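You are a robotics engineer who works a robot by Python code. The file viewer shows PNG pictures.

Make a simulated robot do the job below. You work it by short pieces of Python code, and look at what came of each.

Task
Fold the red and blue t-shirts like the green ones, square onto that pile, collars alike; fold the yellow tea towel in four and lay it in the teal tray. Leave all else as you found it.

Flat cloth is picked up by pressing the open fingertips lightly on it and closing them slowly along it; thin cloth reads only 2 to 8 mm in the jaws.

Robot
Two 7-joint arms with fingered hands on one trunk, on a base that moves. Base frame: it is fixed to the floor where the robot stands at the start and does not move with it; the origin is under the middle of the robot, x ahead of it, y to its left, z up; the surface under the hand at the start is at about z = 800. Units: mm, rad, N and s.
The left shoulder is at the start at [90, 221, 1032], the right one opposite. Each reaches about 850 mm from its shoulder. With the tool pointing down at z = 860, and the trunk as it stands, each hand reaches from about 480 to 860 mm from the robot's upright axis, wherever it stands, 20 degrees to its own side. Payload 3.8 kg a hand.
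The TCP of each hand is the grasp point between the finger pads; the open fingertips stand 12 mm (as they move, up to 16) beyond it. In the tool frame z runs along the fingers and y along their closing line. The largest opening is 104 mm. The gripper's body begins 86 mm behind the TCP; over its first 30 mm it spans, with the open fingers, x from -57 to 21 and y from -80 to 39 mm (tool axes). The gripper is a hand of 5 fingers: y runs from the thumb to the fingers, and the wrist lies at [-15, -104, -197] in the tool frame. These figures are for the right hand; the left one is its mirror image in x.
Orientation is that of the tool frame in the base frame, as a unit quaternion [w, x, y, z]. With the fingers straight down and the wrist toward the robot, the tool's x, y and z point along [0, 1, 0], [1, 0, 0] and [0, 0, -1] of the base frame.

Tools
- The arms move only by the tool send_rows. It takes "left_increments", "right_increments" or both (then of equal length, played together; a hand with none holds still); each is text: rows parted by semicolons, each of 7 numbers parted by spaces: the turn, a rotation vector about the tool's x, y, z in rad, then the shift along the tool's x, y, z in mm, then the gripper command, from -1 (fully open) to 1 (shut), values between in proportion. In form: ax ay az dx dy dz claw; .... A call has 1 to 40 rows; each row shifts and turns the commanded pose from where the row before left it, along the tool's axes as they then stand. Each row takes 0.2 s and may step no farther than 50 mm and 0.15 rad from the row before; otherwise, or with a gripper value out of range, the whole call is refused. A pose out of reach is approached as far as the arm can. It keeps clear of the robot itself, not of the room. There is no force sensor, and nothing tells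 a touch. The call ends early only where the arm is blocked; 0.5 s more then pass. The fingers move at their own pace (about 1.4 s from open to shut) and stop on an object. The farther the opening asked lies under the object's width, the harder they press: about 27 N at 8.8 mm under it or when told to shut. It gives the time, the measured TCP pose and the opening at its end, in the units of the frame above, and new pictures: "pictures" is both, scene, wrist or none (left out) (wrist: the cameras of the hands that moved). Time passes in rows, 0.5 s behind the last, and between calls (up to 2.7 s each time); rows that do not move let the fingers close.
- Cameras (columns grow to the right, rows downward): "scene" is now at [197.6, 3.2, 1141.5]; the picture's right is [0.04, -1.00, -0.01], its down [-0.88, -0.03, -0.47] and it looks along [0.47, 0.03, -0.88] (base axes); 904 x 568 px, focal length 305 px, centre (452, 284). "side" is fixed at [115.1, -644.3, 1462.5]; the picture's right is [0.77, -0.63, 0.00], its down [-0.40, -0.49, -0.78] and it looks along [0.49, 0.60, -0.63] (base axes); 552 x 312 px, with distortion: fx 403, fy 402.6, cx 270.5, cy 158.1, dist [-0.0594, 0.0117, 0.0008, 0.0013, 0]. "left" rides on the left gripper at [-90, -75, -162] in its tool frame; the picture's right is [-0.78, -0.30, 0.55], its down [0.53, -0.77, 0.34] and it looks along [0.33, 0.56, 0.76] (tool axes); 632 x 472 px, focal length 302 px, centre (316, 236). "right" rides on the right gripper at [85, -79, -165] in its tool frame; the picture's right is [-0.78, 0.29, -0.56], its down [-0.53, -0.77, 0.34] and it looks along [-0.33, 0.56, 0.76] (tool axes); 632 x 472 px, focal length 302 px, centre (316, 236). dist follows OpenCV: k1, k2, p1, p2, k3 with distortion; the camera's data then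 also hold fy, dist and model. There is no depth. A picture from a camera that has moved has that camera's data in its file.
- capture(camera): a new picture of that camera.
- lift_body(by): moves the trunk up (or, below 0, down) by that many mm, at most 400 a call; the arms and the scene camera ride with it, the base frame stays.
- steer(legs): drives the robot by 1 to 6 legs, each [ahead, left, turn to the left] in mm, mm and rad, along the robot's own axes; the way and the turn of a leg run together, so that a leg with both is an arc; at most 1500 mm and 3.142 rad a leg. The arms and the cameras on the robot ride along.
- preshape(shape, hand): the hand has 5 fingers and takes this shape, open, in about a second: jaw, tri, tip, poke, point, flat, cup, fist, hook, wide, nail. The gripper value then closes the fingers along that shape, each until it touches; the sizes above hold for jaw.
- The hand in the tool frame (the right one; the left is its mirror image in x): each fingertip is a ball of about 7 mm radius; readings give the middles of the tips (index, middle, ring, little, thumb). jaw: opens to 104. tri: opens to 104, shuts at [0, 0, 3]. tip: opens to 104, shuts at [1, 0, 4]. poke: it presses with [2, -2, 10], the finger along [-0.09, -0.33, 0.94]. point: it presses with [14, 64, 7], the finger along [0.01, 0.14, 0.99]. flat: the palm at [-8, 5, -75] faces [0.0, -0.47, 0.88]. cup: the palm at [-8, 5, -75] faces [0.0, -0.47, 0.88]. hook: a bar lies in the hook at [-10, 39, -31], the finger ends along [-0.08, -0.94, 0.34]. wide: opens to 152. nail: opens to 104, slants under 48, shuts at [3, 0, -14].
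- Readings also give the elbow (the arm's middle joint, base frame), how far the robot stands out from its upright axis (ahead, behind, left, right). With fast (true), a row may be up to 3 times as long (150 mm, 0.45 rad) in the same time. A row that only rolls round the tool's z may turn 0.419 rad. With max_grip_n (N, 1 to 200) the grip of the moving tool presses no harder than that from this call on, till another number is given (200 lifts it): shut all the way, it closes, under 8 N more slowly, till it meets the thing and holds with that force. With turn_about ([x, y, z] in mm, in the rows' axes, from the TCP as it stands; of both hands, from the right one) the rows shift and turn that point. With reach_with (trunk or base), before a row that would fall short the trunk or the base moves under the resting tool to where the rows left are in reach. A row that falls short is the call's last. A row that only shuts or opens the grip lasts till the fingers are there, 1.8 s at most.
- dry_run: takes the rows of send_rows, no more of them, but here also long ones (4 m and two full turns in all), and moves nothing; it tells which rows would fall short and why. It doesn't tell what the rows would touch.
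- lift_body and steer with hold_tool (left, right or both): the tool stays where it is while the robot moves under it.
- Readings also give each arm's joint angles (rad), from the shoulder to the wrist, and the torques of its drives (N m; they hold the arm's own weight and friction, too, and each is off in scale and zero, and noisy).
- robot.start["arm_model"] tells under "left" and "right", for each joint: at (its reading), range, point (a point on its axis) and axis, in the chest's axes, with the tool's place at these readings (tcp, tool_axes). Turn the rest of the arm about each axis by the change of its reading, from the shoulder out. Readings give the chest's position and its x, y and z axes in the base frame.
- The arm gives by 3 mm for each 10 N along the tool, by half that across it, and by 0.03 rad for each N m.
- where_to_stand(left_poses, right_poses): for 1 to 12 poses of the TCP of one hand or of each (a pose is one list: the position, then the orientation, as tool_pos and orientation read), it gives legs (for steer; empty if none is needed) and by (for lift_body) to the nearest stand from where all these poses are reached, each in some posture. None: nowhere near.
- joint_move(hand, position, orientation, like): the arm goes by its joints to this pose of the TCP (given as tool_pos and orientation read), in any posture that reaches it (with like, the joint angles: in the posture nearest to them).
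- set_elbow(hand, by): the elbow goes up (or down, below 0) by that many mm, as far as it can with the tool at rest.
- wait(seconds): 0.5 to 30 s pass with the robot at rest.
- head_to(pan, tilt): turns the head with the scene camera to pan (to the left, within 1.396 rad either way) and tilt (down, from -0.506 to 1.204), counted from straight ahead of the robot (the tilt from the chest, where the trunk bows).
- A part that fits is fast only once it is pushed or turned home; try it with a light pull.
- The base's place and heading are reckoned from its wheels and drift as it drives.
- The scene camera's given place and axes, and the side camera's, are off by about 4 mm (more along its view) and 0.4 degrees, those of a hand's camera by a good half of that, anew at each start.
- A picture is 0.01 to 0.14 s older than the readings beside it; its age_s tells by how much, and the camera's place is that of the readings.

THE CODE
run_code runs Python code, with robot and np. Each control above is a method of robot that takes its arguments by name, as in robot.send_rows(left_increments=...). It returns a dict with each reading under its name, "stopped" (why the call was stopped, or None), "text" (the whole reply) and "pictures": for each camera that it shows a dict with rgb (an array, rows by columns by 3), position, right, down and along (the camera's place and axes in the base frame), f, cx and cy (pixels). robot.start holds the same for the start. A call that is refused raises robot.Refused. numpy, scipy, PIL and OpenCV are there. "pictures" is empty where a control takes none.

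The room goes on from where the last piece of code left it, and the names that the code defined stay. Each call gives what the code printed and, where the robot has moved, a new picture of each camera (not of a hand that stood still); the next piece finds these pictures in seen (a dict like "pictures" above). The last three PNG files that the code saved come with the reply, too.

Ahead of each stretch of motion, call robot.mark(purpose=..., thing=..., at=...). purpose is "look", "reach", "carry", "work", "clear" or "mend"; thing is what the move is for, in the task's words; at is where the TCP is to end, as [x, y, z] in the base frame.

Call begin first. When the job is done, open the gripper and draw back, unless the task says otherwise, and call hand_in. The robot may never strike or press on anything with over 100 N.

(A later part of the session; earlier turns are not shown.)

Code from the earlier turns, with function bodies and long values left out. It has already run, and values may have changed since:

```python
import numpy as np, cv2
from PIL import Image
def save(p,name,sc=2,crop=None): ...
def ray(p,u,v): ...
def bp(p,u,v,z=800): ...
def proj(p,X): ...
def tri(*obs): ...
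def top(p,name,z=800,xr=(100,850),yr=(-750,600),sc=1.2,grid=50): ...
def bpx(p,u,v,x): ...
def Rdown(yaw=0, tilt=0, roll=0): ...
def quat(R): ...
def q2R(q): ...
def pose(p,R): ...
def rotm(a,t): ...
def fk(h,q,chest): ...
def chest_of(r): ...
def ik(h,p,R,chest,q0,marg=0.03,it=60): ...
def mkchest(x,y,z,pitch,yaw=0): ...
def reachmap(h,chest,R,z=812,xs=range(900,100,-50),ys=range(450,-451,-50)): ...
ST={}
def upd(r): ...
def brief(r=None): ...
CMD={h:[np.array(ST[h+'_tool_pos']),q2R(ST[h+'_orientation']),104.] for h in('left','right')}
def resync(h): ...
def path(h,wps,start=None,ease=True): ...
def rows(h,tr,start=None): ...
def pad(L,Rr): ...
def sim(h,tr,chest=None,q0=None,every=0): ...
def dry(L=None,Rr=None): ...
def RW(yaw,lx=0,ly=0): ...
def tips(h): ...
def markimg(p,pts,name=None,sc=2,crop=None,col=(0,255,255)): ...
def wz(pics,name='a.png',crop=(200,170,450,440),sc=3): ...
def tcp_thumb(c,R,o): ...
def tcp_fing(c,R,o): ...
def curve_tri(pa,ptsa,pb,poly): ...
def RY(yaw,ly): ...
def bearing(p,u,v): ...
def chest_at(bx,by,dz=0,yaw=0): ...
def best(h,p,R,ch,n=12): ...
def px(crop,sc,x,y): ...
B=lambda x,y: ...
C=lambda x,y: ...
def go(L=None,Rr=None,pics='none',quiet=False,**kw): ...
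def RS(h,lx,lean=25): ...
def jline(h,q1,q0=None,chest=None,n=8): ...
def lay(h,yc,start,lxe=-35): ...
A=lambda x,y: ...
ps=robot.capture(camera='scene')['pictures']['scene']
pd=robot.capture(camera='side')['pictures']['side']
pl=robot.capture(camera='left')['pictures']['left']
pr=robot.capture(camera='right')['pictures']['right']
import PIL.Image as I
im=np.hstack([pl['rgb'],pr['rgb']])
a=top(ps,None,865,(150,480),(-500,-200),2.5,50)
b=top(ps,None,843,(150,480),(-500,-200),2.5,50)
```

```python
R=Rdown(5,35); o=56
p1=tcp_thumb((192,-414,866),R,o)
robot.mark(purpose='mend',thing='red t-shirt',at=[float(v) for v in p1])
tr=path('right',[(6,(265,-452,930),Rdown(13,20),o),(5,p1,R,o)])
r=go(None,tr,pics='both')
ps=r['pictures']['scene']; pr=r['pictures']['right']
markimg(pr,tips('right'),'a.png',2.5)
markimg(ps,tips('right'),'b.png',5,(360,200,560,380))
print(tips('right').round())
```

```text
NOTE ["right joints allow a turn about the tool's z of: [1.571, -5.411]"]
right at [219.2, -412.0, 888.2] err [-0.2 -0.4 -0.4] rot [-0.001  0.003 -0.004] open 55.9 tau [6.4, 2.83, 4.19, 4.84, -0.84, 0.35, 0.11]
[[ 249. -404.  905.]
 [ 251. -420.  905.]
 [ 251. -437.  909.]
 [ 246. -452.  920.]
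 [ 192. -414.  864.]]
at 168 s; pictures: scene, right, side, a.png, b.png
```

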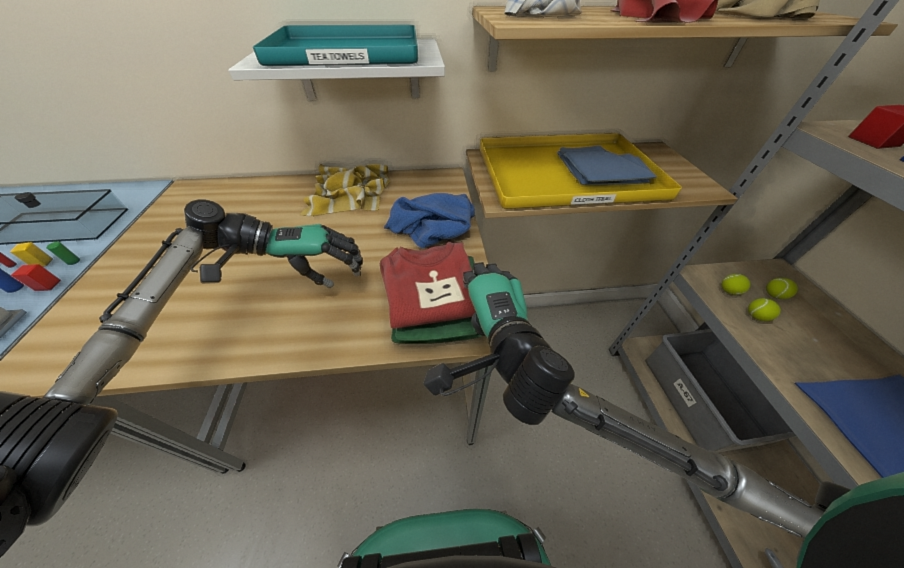

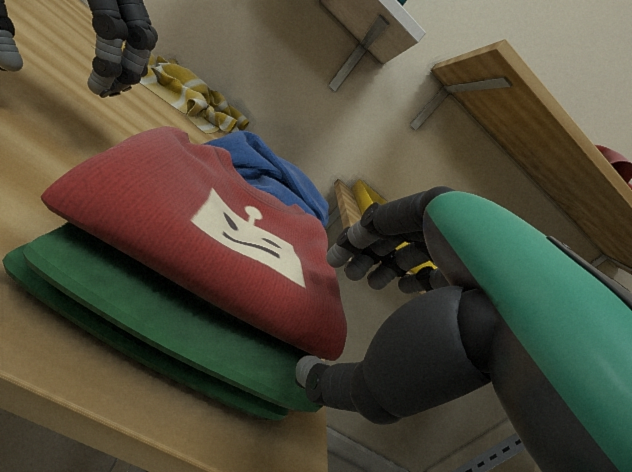

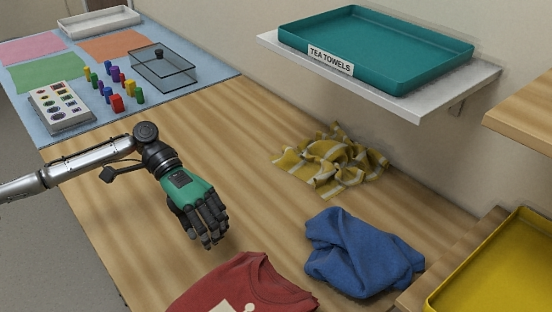

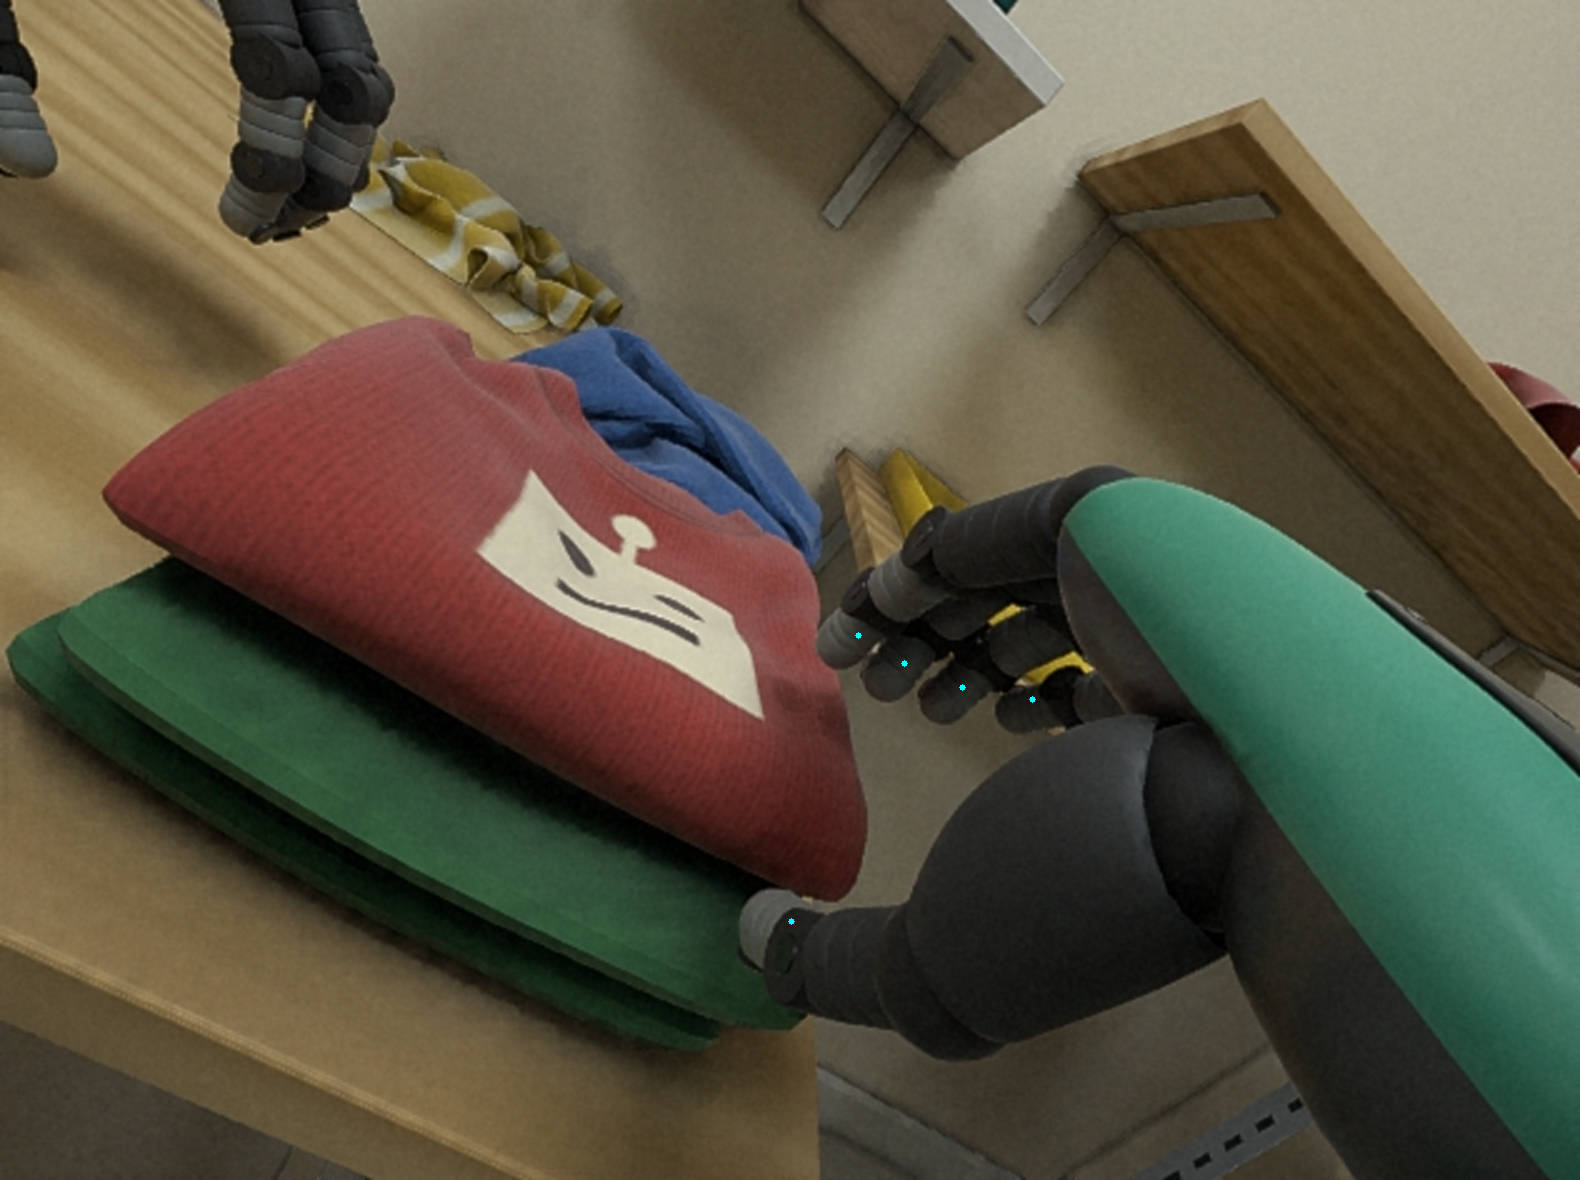

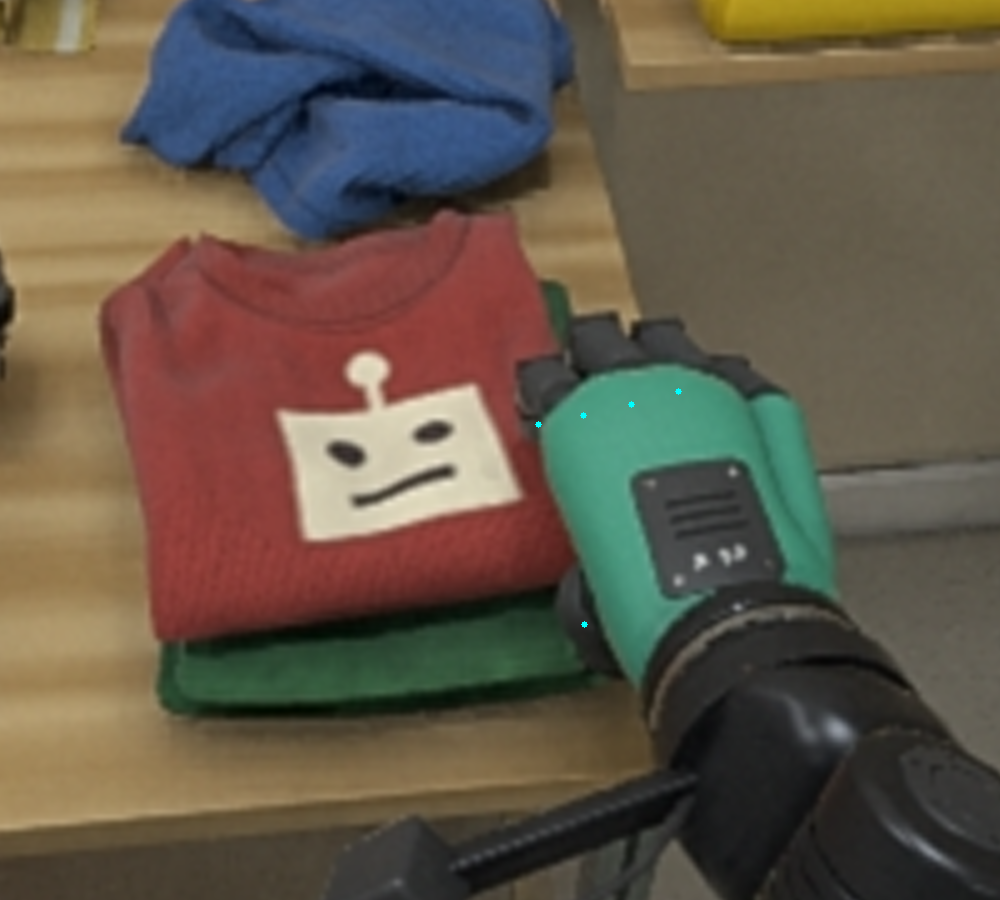

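```python
ps0=robot.capture(camera='scene')['pictures']['scene']
def S(x,y): return (ps,360+x/5-0.5,200+y/5-0.5)
def Rr_(x,y): return (pr,x/2.5-0.5+7,y/2.5-0.5)
print('red near-left',tri(S(158,636),Rr_(105,494)))
print('print bl',tri(S(308,541),Rr_(478,550)))
print('print br',tri(S(522,497),Rr_(764,718)))
print('green top near-left',tri(S(182,692),Rr_(60,640)))
print('green low near-left',tri(S(162,705),Rr_(10,660)))
for z in (840,845,850,855,860,865):
    print(z,bp(pr,*Rr_(840,898)[1:],z).round(),bp(pr,*Rr_(700,835)[1:],z).round(),bp(pr,*Rr_(700,1000)[1:],z).round())
```

```text
red near-left (array([ 202.3, -267.9,  861.7]), [array([-0.3,  0.3]), array([ 2.2, -0. ])])
print bl (array([ 224.3, -321.6,  880.6]), [array([-0.,  0.]), array([0., 0.])])
print br (array([ 237.3, -398.7,  879. ]), [array([0.4, 0.2]), array([-0.7, -1.2])])
green top near-left (array([ 198.8, -272.6,  831.2]), [array([-0.1,  0.2]), array([ 1.2, -0.2])])
green low near-left (array([ 204.7, -263.2,  814.4]), [array([-0.1,  0.2]), array([ 1.1, -0.3])])
840 [ 244. -458.  840.] [ 235. -408.  840.] [ 188. -413.  840.]
845 [ 237. -453.  845.] [ 229. -405.  845.] [ 183. -410.  845.]
850 [ 230. -448.  850.] [ 222. -402.  850.] [ 179. -407.  850.]
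855 [ 223. -443.  855.] [ 215. -399.  855.] [ 174. -404.  855.]
860 [ 216. -438.  860.] [ 209. -396.  860.] [ 169. -401.  860.]
865 [ 209. -433.  865.] [ 202. -394.  865.] [ 165. -398.  865.]
at 168 s; pictures: none, as the robot has not moved
```

```python
R=Rdown(5,50); o=56
c=np.array([238,-411,848.])
robot.mark(purpose='mend',thing='red t-shirt',at=[float(v) for v in tcp_thumb(c+[-25,0,8],R,16)])
tr=path('right',[(3,tcp_thumb((208,-413,847),R,o),R,o),(3,tcp_thumb(c,R,o),R,o)])
tr+=[[tcp_thumb(c+[0,0,1*k],R,oo),R,oo] for k,oo in enumerate([47,38,30,23,17,12])]
tr+=[tr[-1]]
r=go(None,tr,pics='both',max_grip_n=9)
ps=r['pictures']['scene']; pr=r['pictures']['right']
markimg(pr,tips('right'),'a.png',2.5)
markimg(ps,tips('right'),'b.png',5,(360,200,560,380))
print(tips('right').round())
```

```text
NOTE ["right joints allow a turn about the tool's z of: [1.571, -5.411]"]
right at [244.7, -411.1, 865.1] err [ 0.1 -0.7  0. ] rot [-0.001 -0.001 -0.005] open 20.7 tau [5.34, 2.65, 3.56, 4.98, -0.78, 0.0, 0.14]
[[ 256. -404.  875.]
 [ 259. -420.  877.]
 [ 256. -437.  877.]
 [ 250. -454.  886.]
 [ 240. -410.  858.]]
at 172 s; pictures: scene, right, side, a.png, b.png
```

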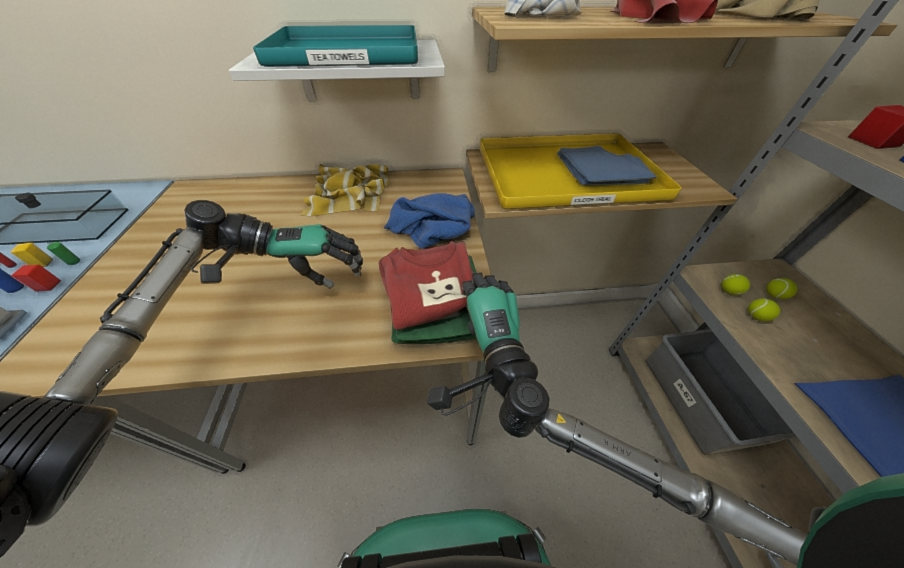

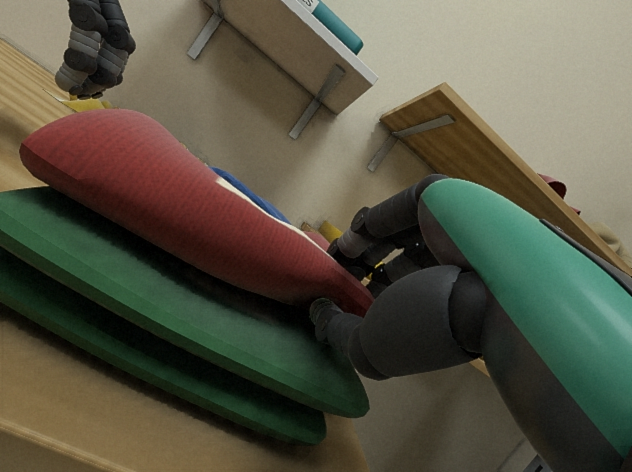

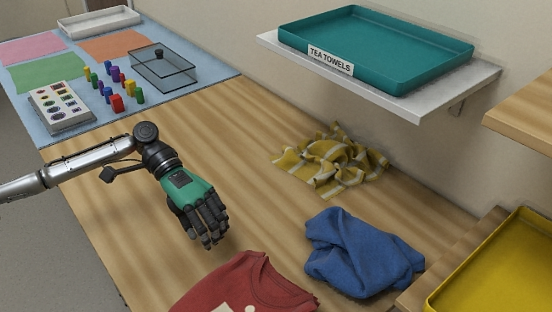

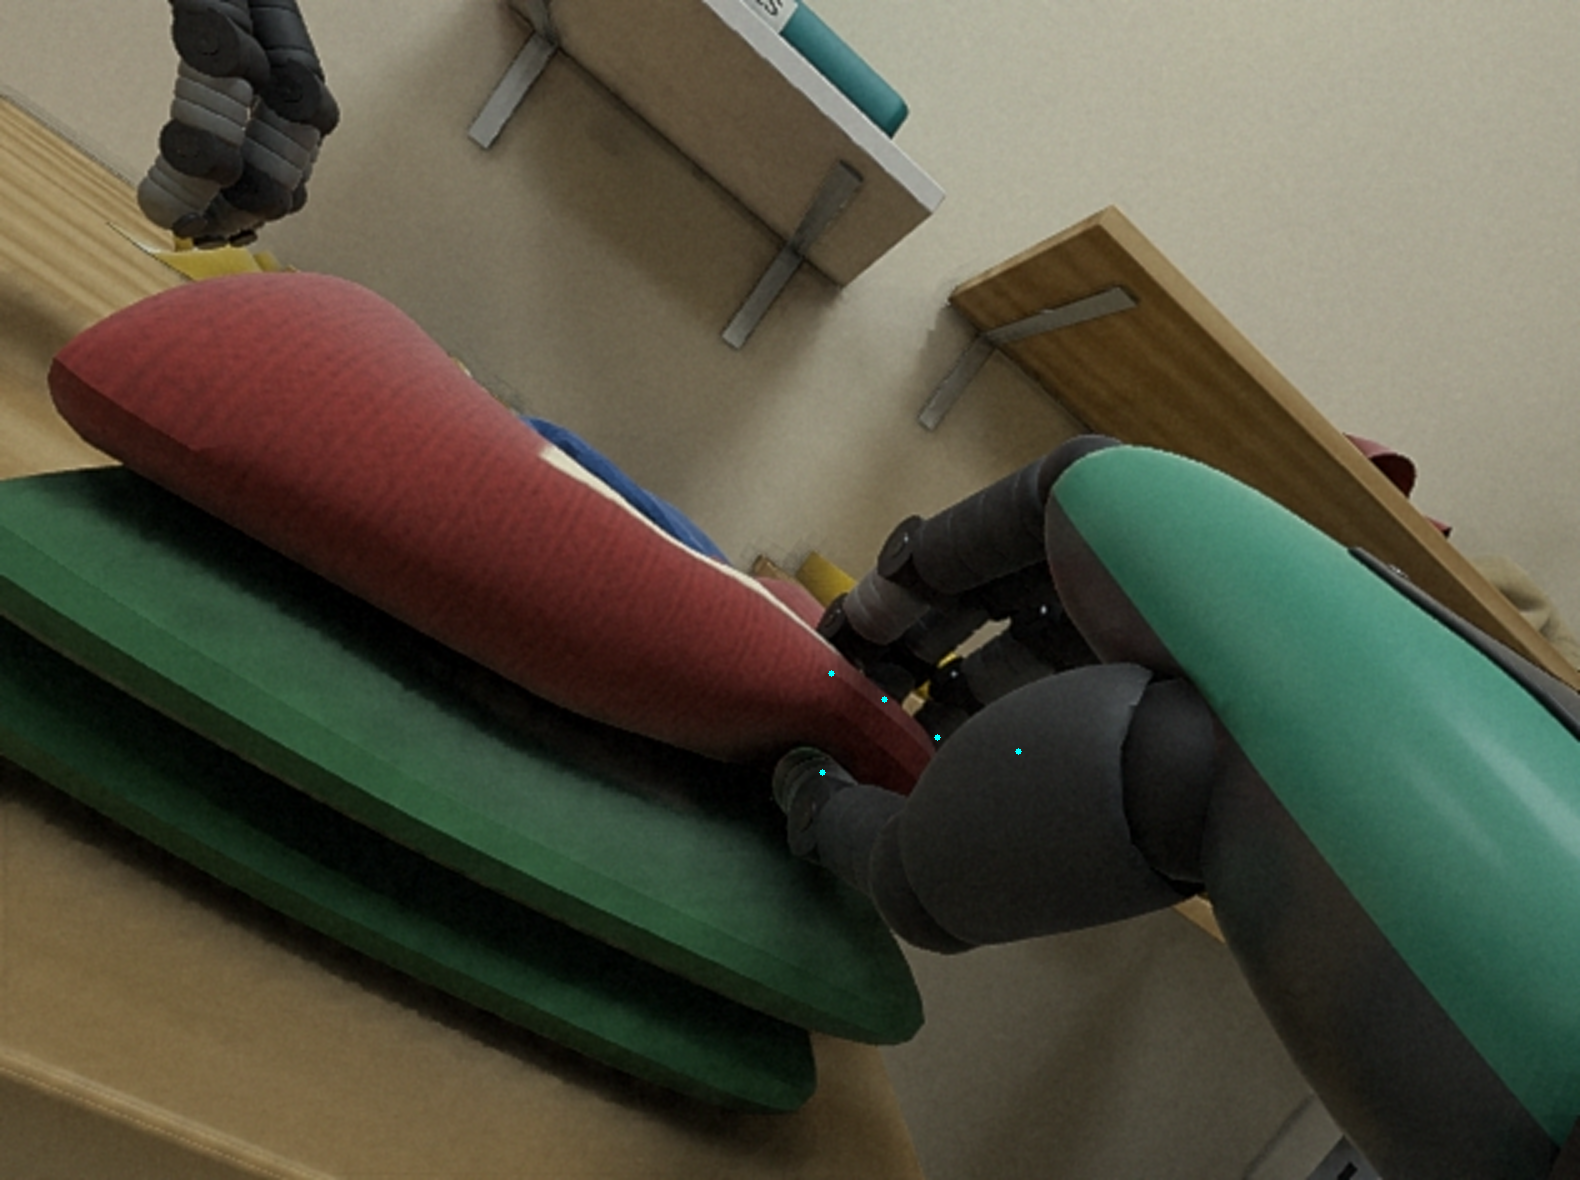

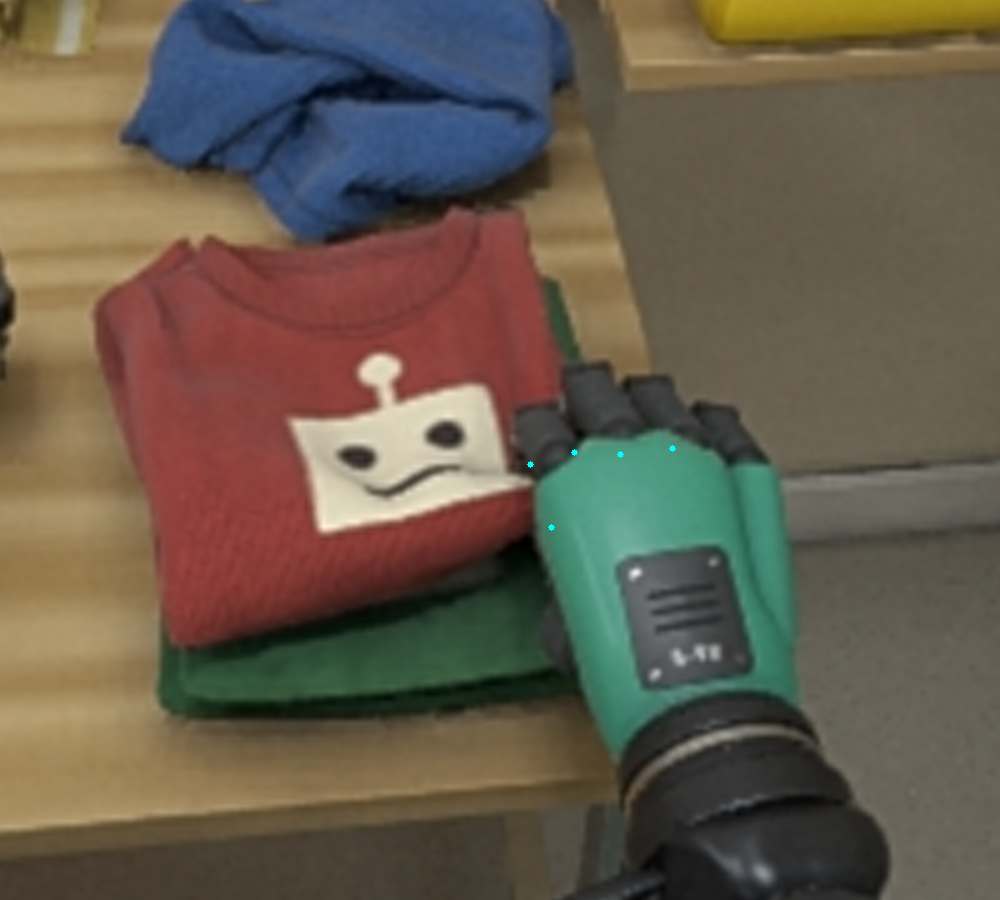

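```python
R=Rdown(0,58)
tr=path('right',[(6,(212,-410,863),R,12)])
r=go(None,tr,pics='both')
ps=r['pictures']['scene']; pr=r['pictures']['right']
pl=robot.capture(camera='left')['pictures']['left']
markimg(pl,[],'a.png',2)
a=top(ps,None,865,(150,480),(-500,-200),2.5,50)
b=top(ps,None,835,(150,480),(-500,-200),2.5,50)
Image.fromarray(np.hstack([a,b])).save('b.png')
```

```text
NOTE ["right joints allow a turn about the tool's z of: [1.396, -5.236]"]
right at [211.7, -409.9, 863.6] err [-0.3  0.1  0.6] rot [ 0.003 -0.004  0.   ] open 8.9 tau [3.27, 1.68, 2.56, 4.66, -0.54, -0.08, 0.11]
at 175 s; pictures: scene, right, side, a.png, b.png
```

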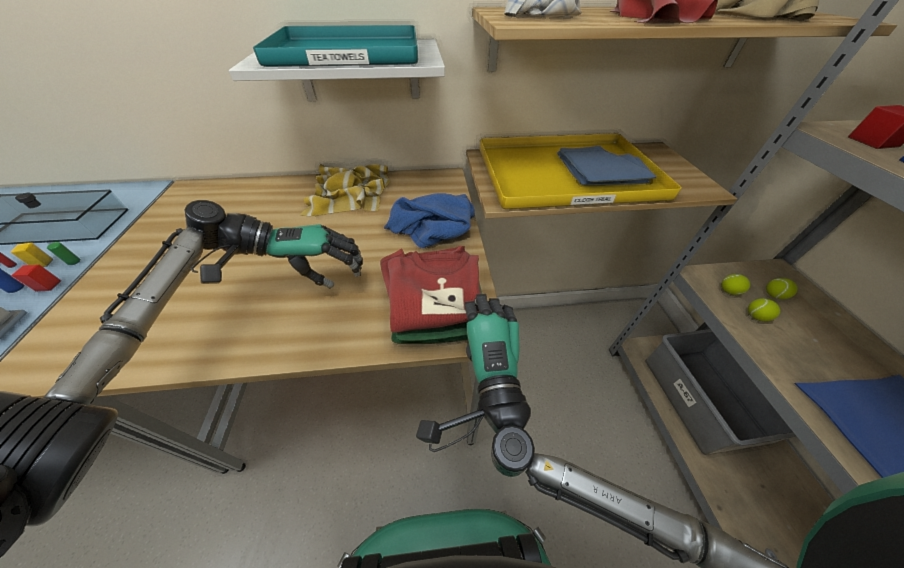

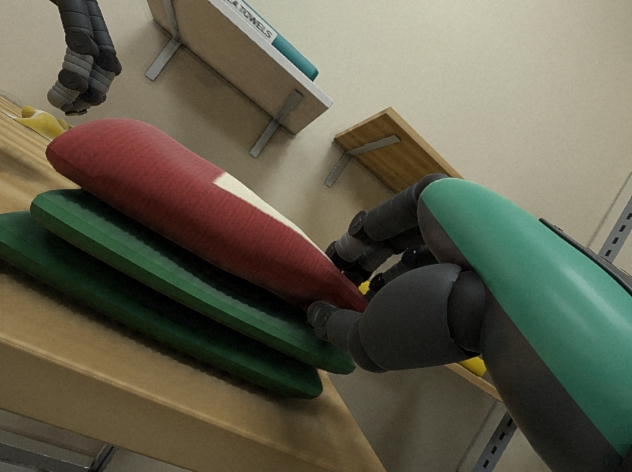

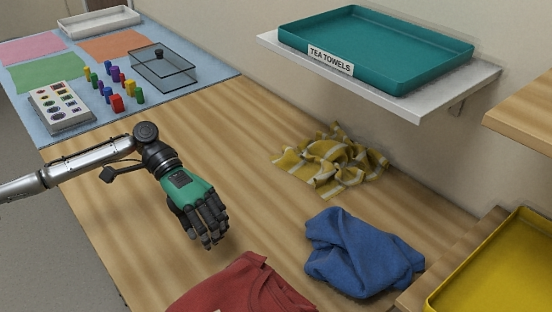

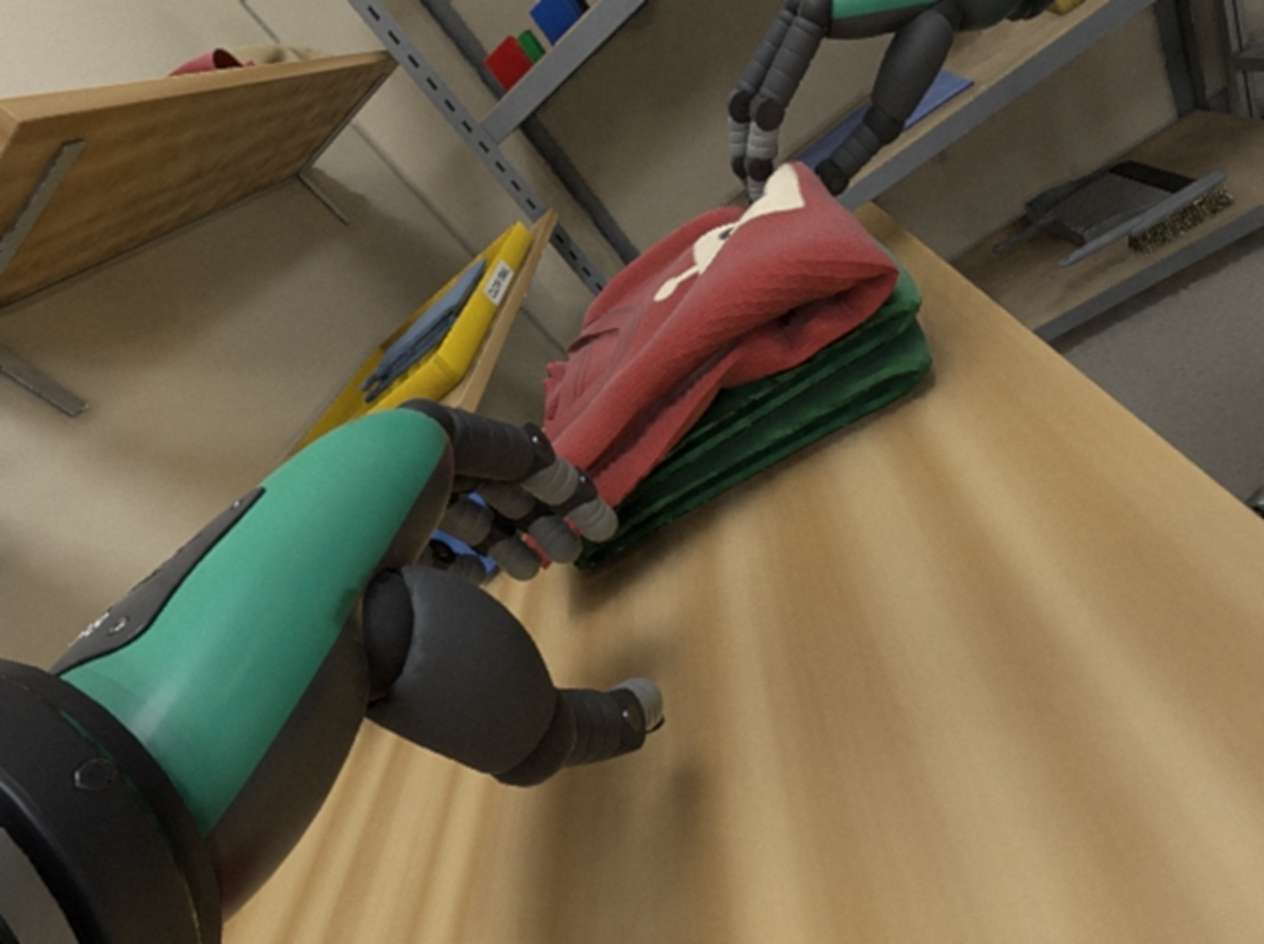

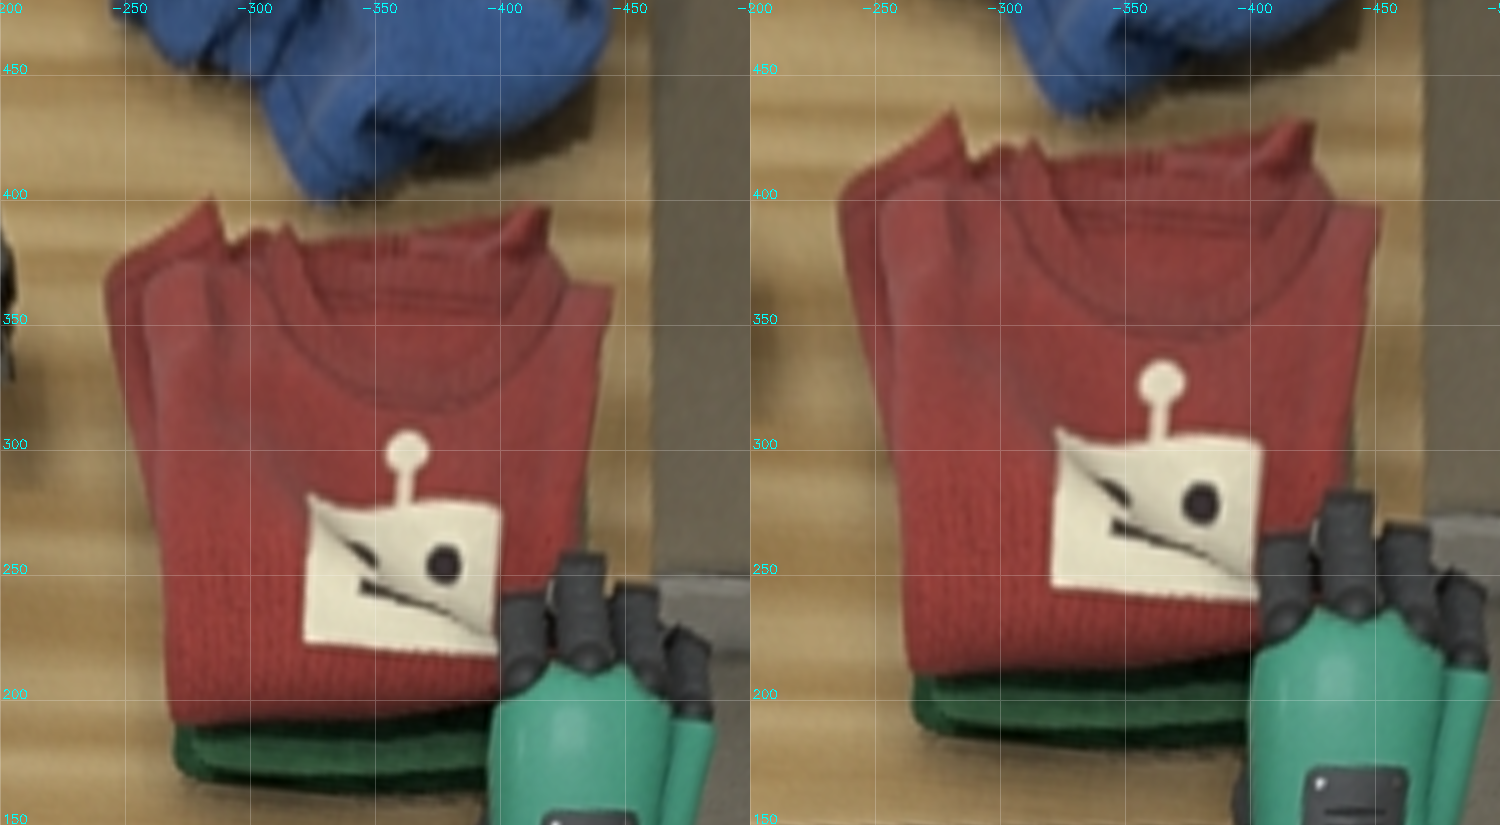

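```python
markimg(pr,tips('right'),'a.png',5,(200,170,450,400))
markimg(pl,tips('right'),'b.png',5,(250,30,480,300))
print(tips('right').round())
for z in (850,860,870): print(bp(pr,365+7,302,z).round(),bp(pr,280+7,262,z).round())
print(pr['position'])
```

```text
[[ 224. -404.  874.]
 [ 222. -421.  872.]
 [ 216. -436.  871.]
 [ 206. -453.  879.]
 [ 208. -408.  854.]]
[ 1369. -1210.   850.] [ 471. -452.  850.]
[ 826. -846.  860.] [ 299. -401.  860.]
[ 282. -481.  870.] [ 126. -349.  870.]
[  53.8 -327.5  874.2]
at 175 s; pictures: a.png, b.png
```

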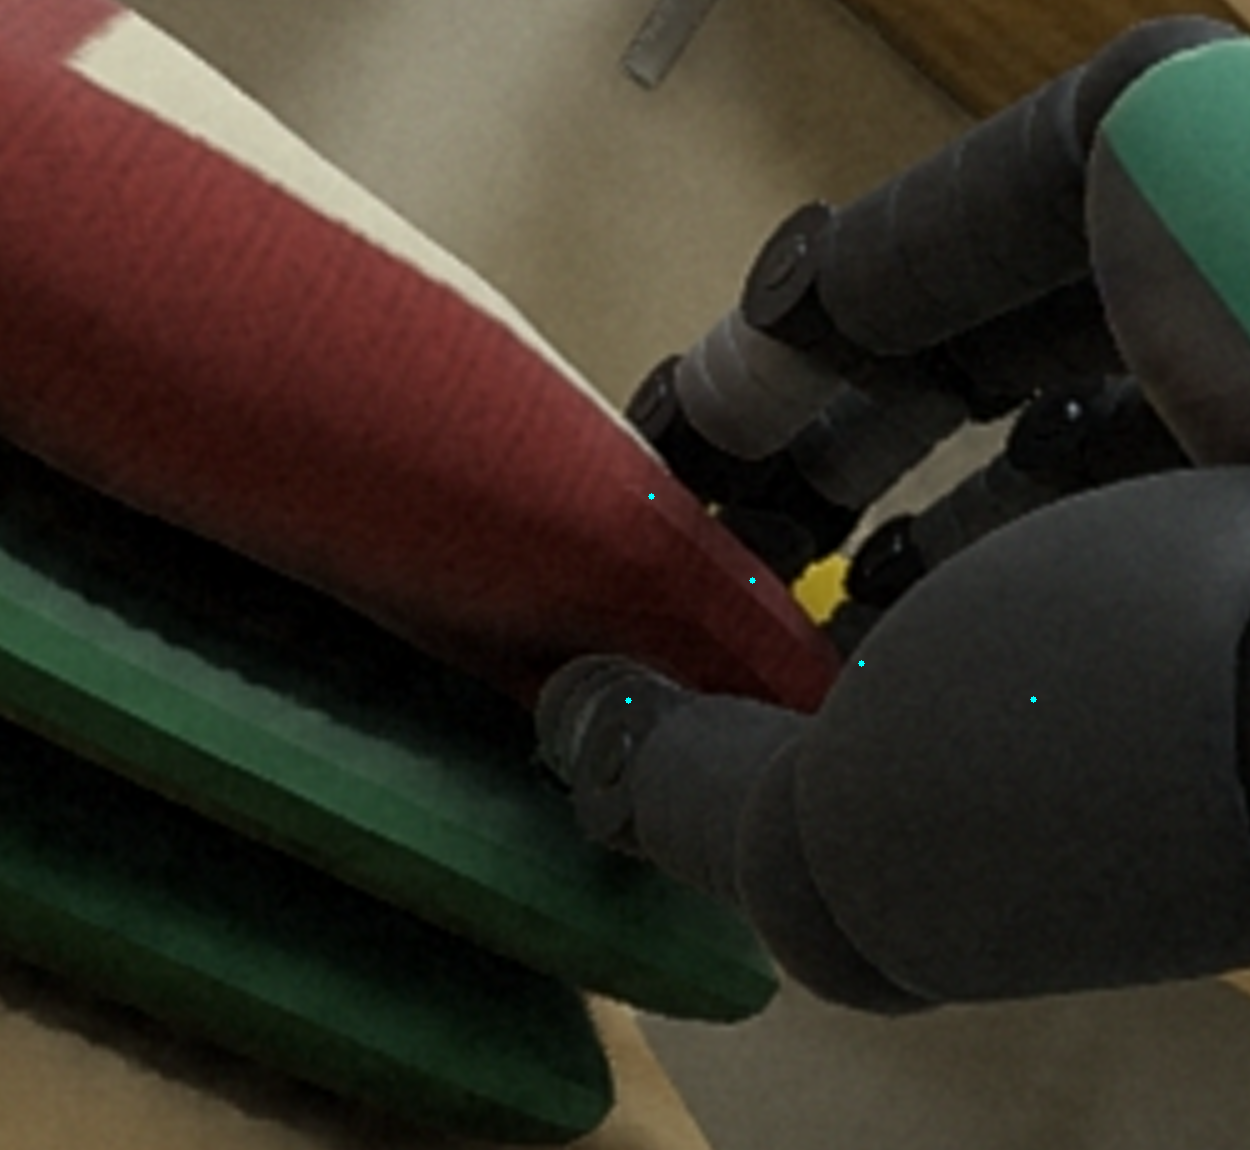

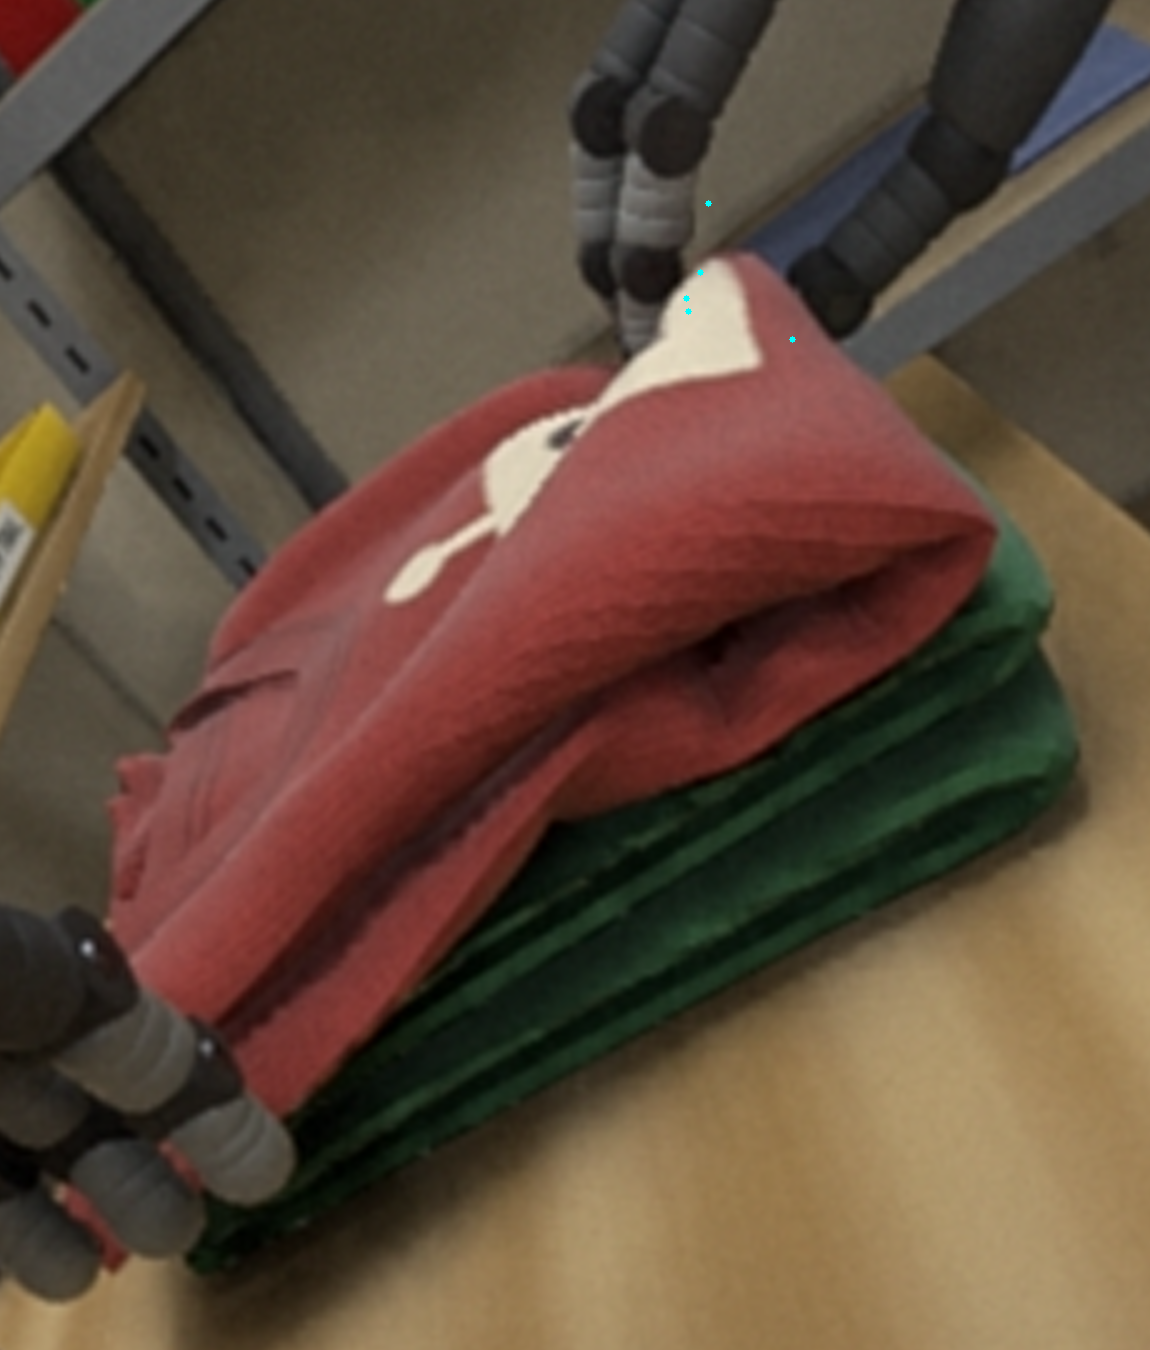

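```python
R=Rdown(0,58)
robot.mark(purpose='clear',thing='red t-shirt',at=[150,-430,900])
tr=path('right',[(4,tcp_thumb((204,-410,848),R,46),R,46),(3,tcp_thumb((172,-411,850),R,60),R,60),(4,(160,-440,915),Rdown(5,40),60)])
r=go(None,tr,pics='both')
ps=r['pictures']['scene']; pr=r['pictures']['right']
pl=robot.capture(camera='left')['pictures']['left']
Image.fromarray(np.hstack([markimg(pl,[],None,3,(250,30,500,330)),markimg(pr,[],None,3,(50,80,400,380))])).save('a.png')
a=top(ps,None,865,(150,480),(-500,-200),2.5,50)
b=top(ps,None,835,(150,480),(-500,-200),2.5,50)
Image.fromarray(np.hstack([a,b])).save('b.png')
```

```text
NOTE ['right hand out of reach, approached as far as the arm can: row 11 (row 11: joint 4 at its end (1 is at the shoulder); short by 10.0 mm and 0.035 rad)', "right joints allow a turn about the tool's z of: [1.396, 0.0]"]
right at [164.2, -434.0, 908.2] err [ 4.2  6.  -6.8] rot [-0.    -0.04  -0.007] open 58.8 tau [3.94, 3.22, 3.18, 4.97, -1.02, 0.1, 0.14]
at 177 s; pictures: scene, right, side, a.png, b.png
```

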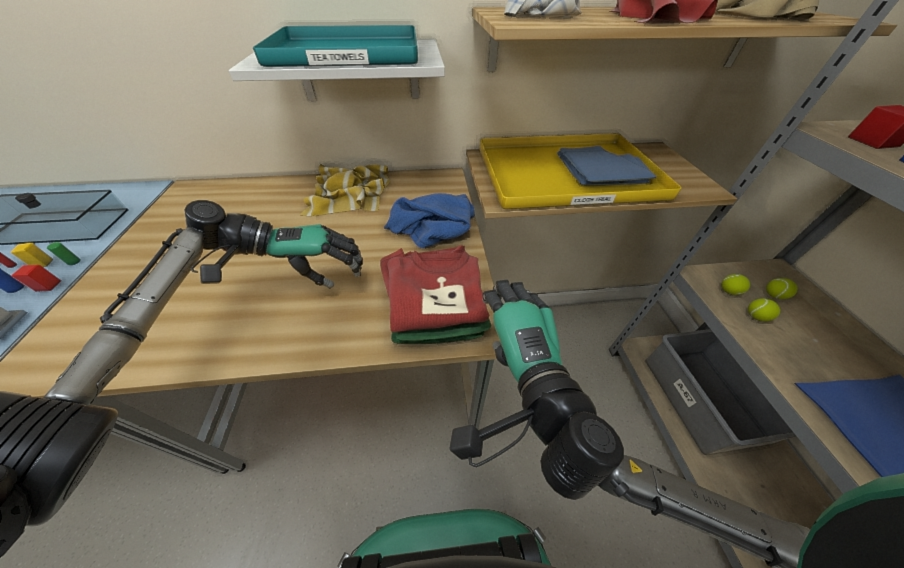

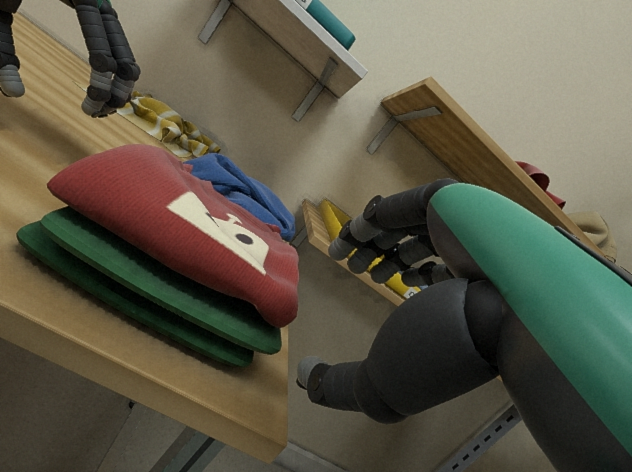

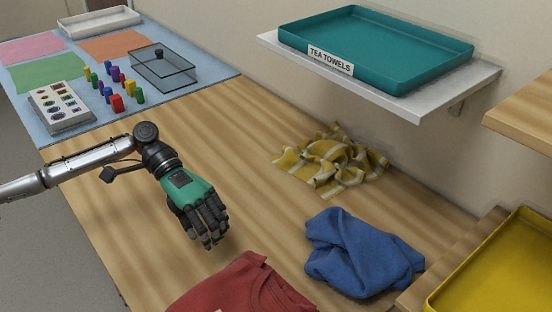

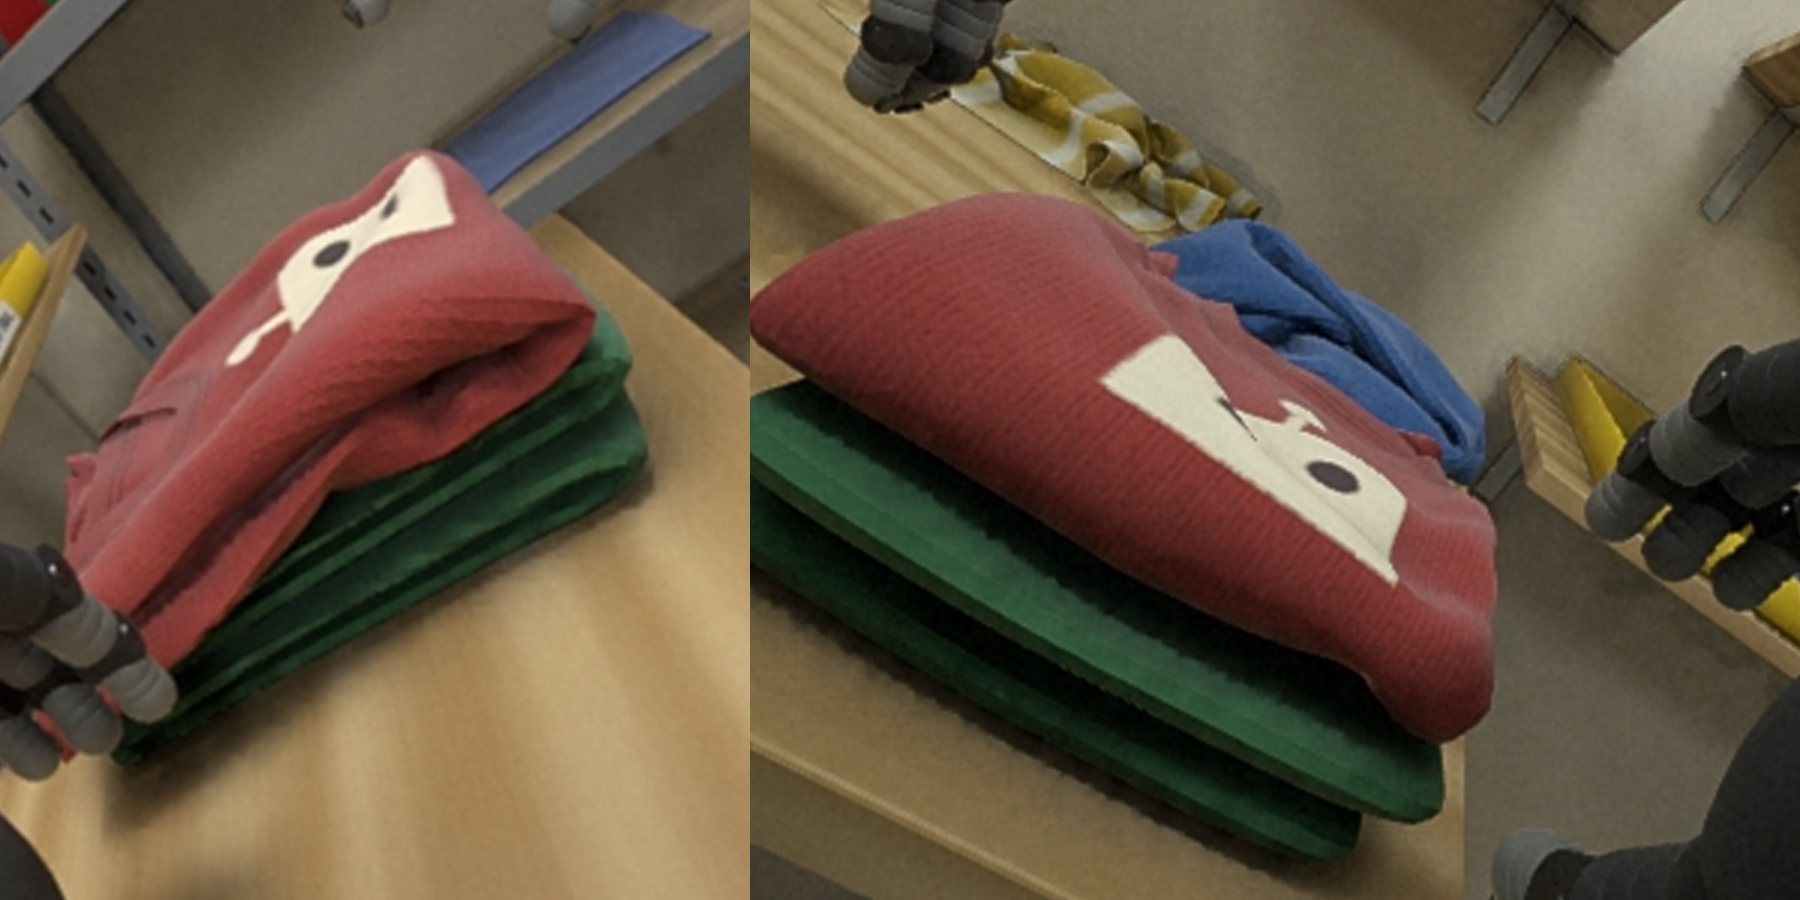

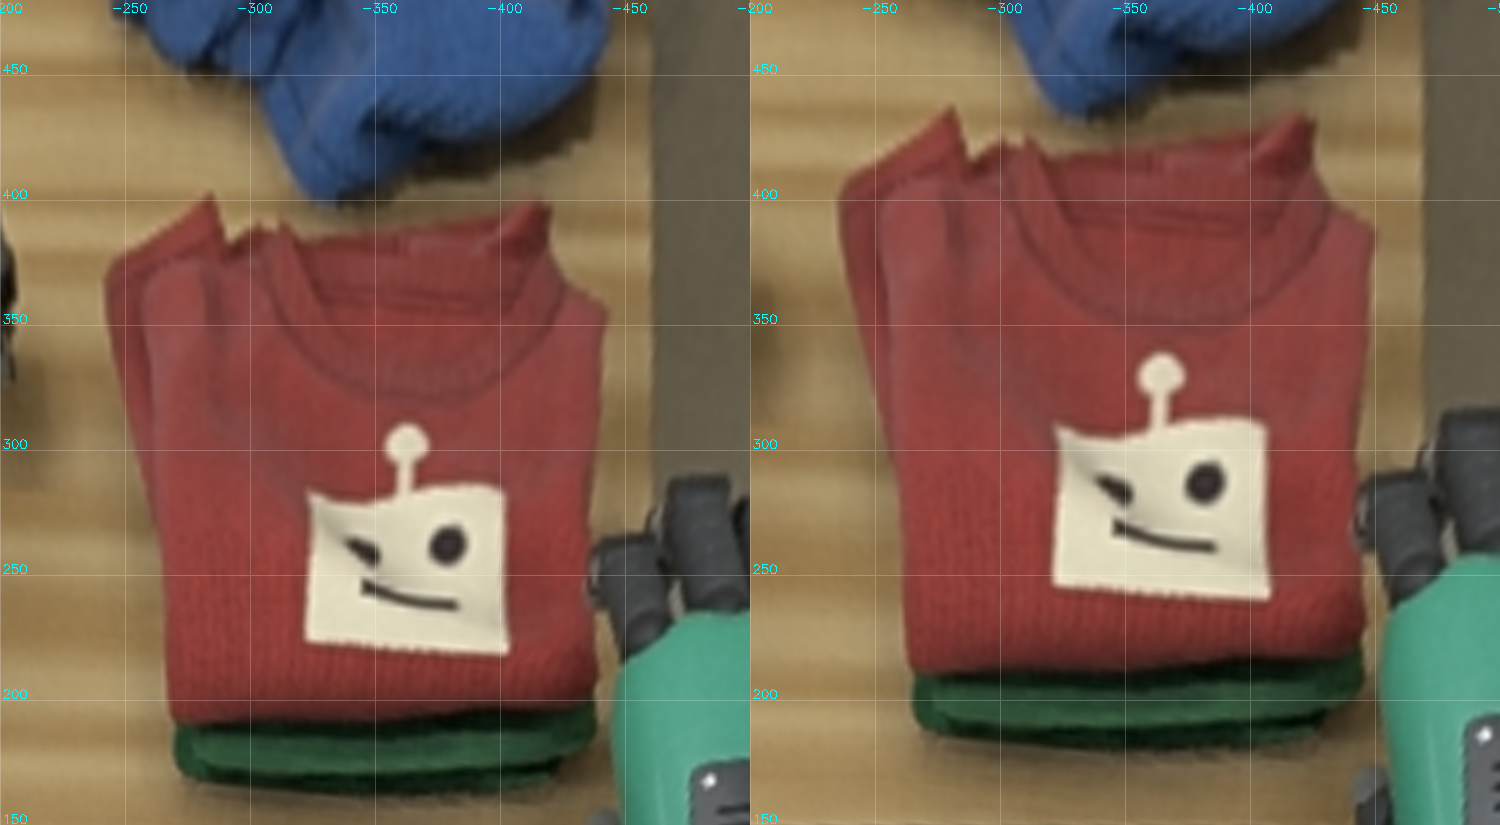

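```python
resync('right')
pd=robot.capture(camera='side')['pictures']['side']
def enh(im,g=0.6):
    return (255*(im/255.)**g).astype(np.uint8)
def stack(n,cam):
    return np.mean([robot.capture(camera=cam)['pictures'][cam]['rgb'].astype(float) for i in range(n)],0)
sd=stack(4,'side'); ss=stack(4,'scene')
def blue_enh(im):
    b=im[...,2].astype(np.float32); lo,hi=40,175
    return np.clip((b-lo)/(hi-lo)*255,0,255).astype(np.uint8)
save(blue_enh(sd),'a.png',9,(295,195,435,312))
save(blue_enh(ss),'b.png',12,(375,185,485,255))
print(ST['t'])
```

```text
177.4
at 177 s; pictures: a.png, b.png
```

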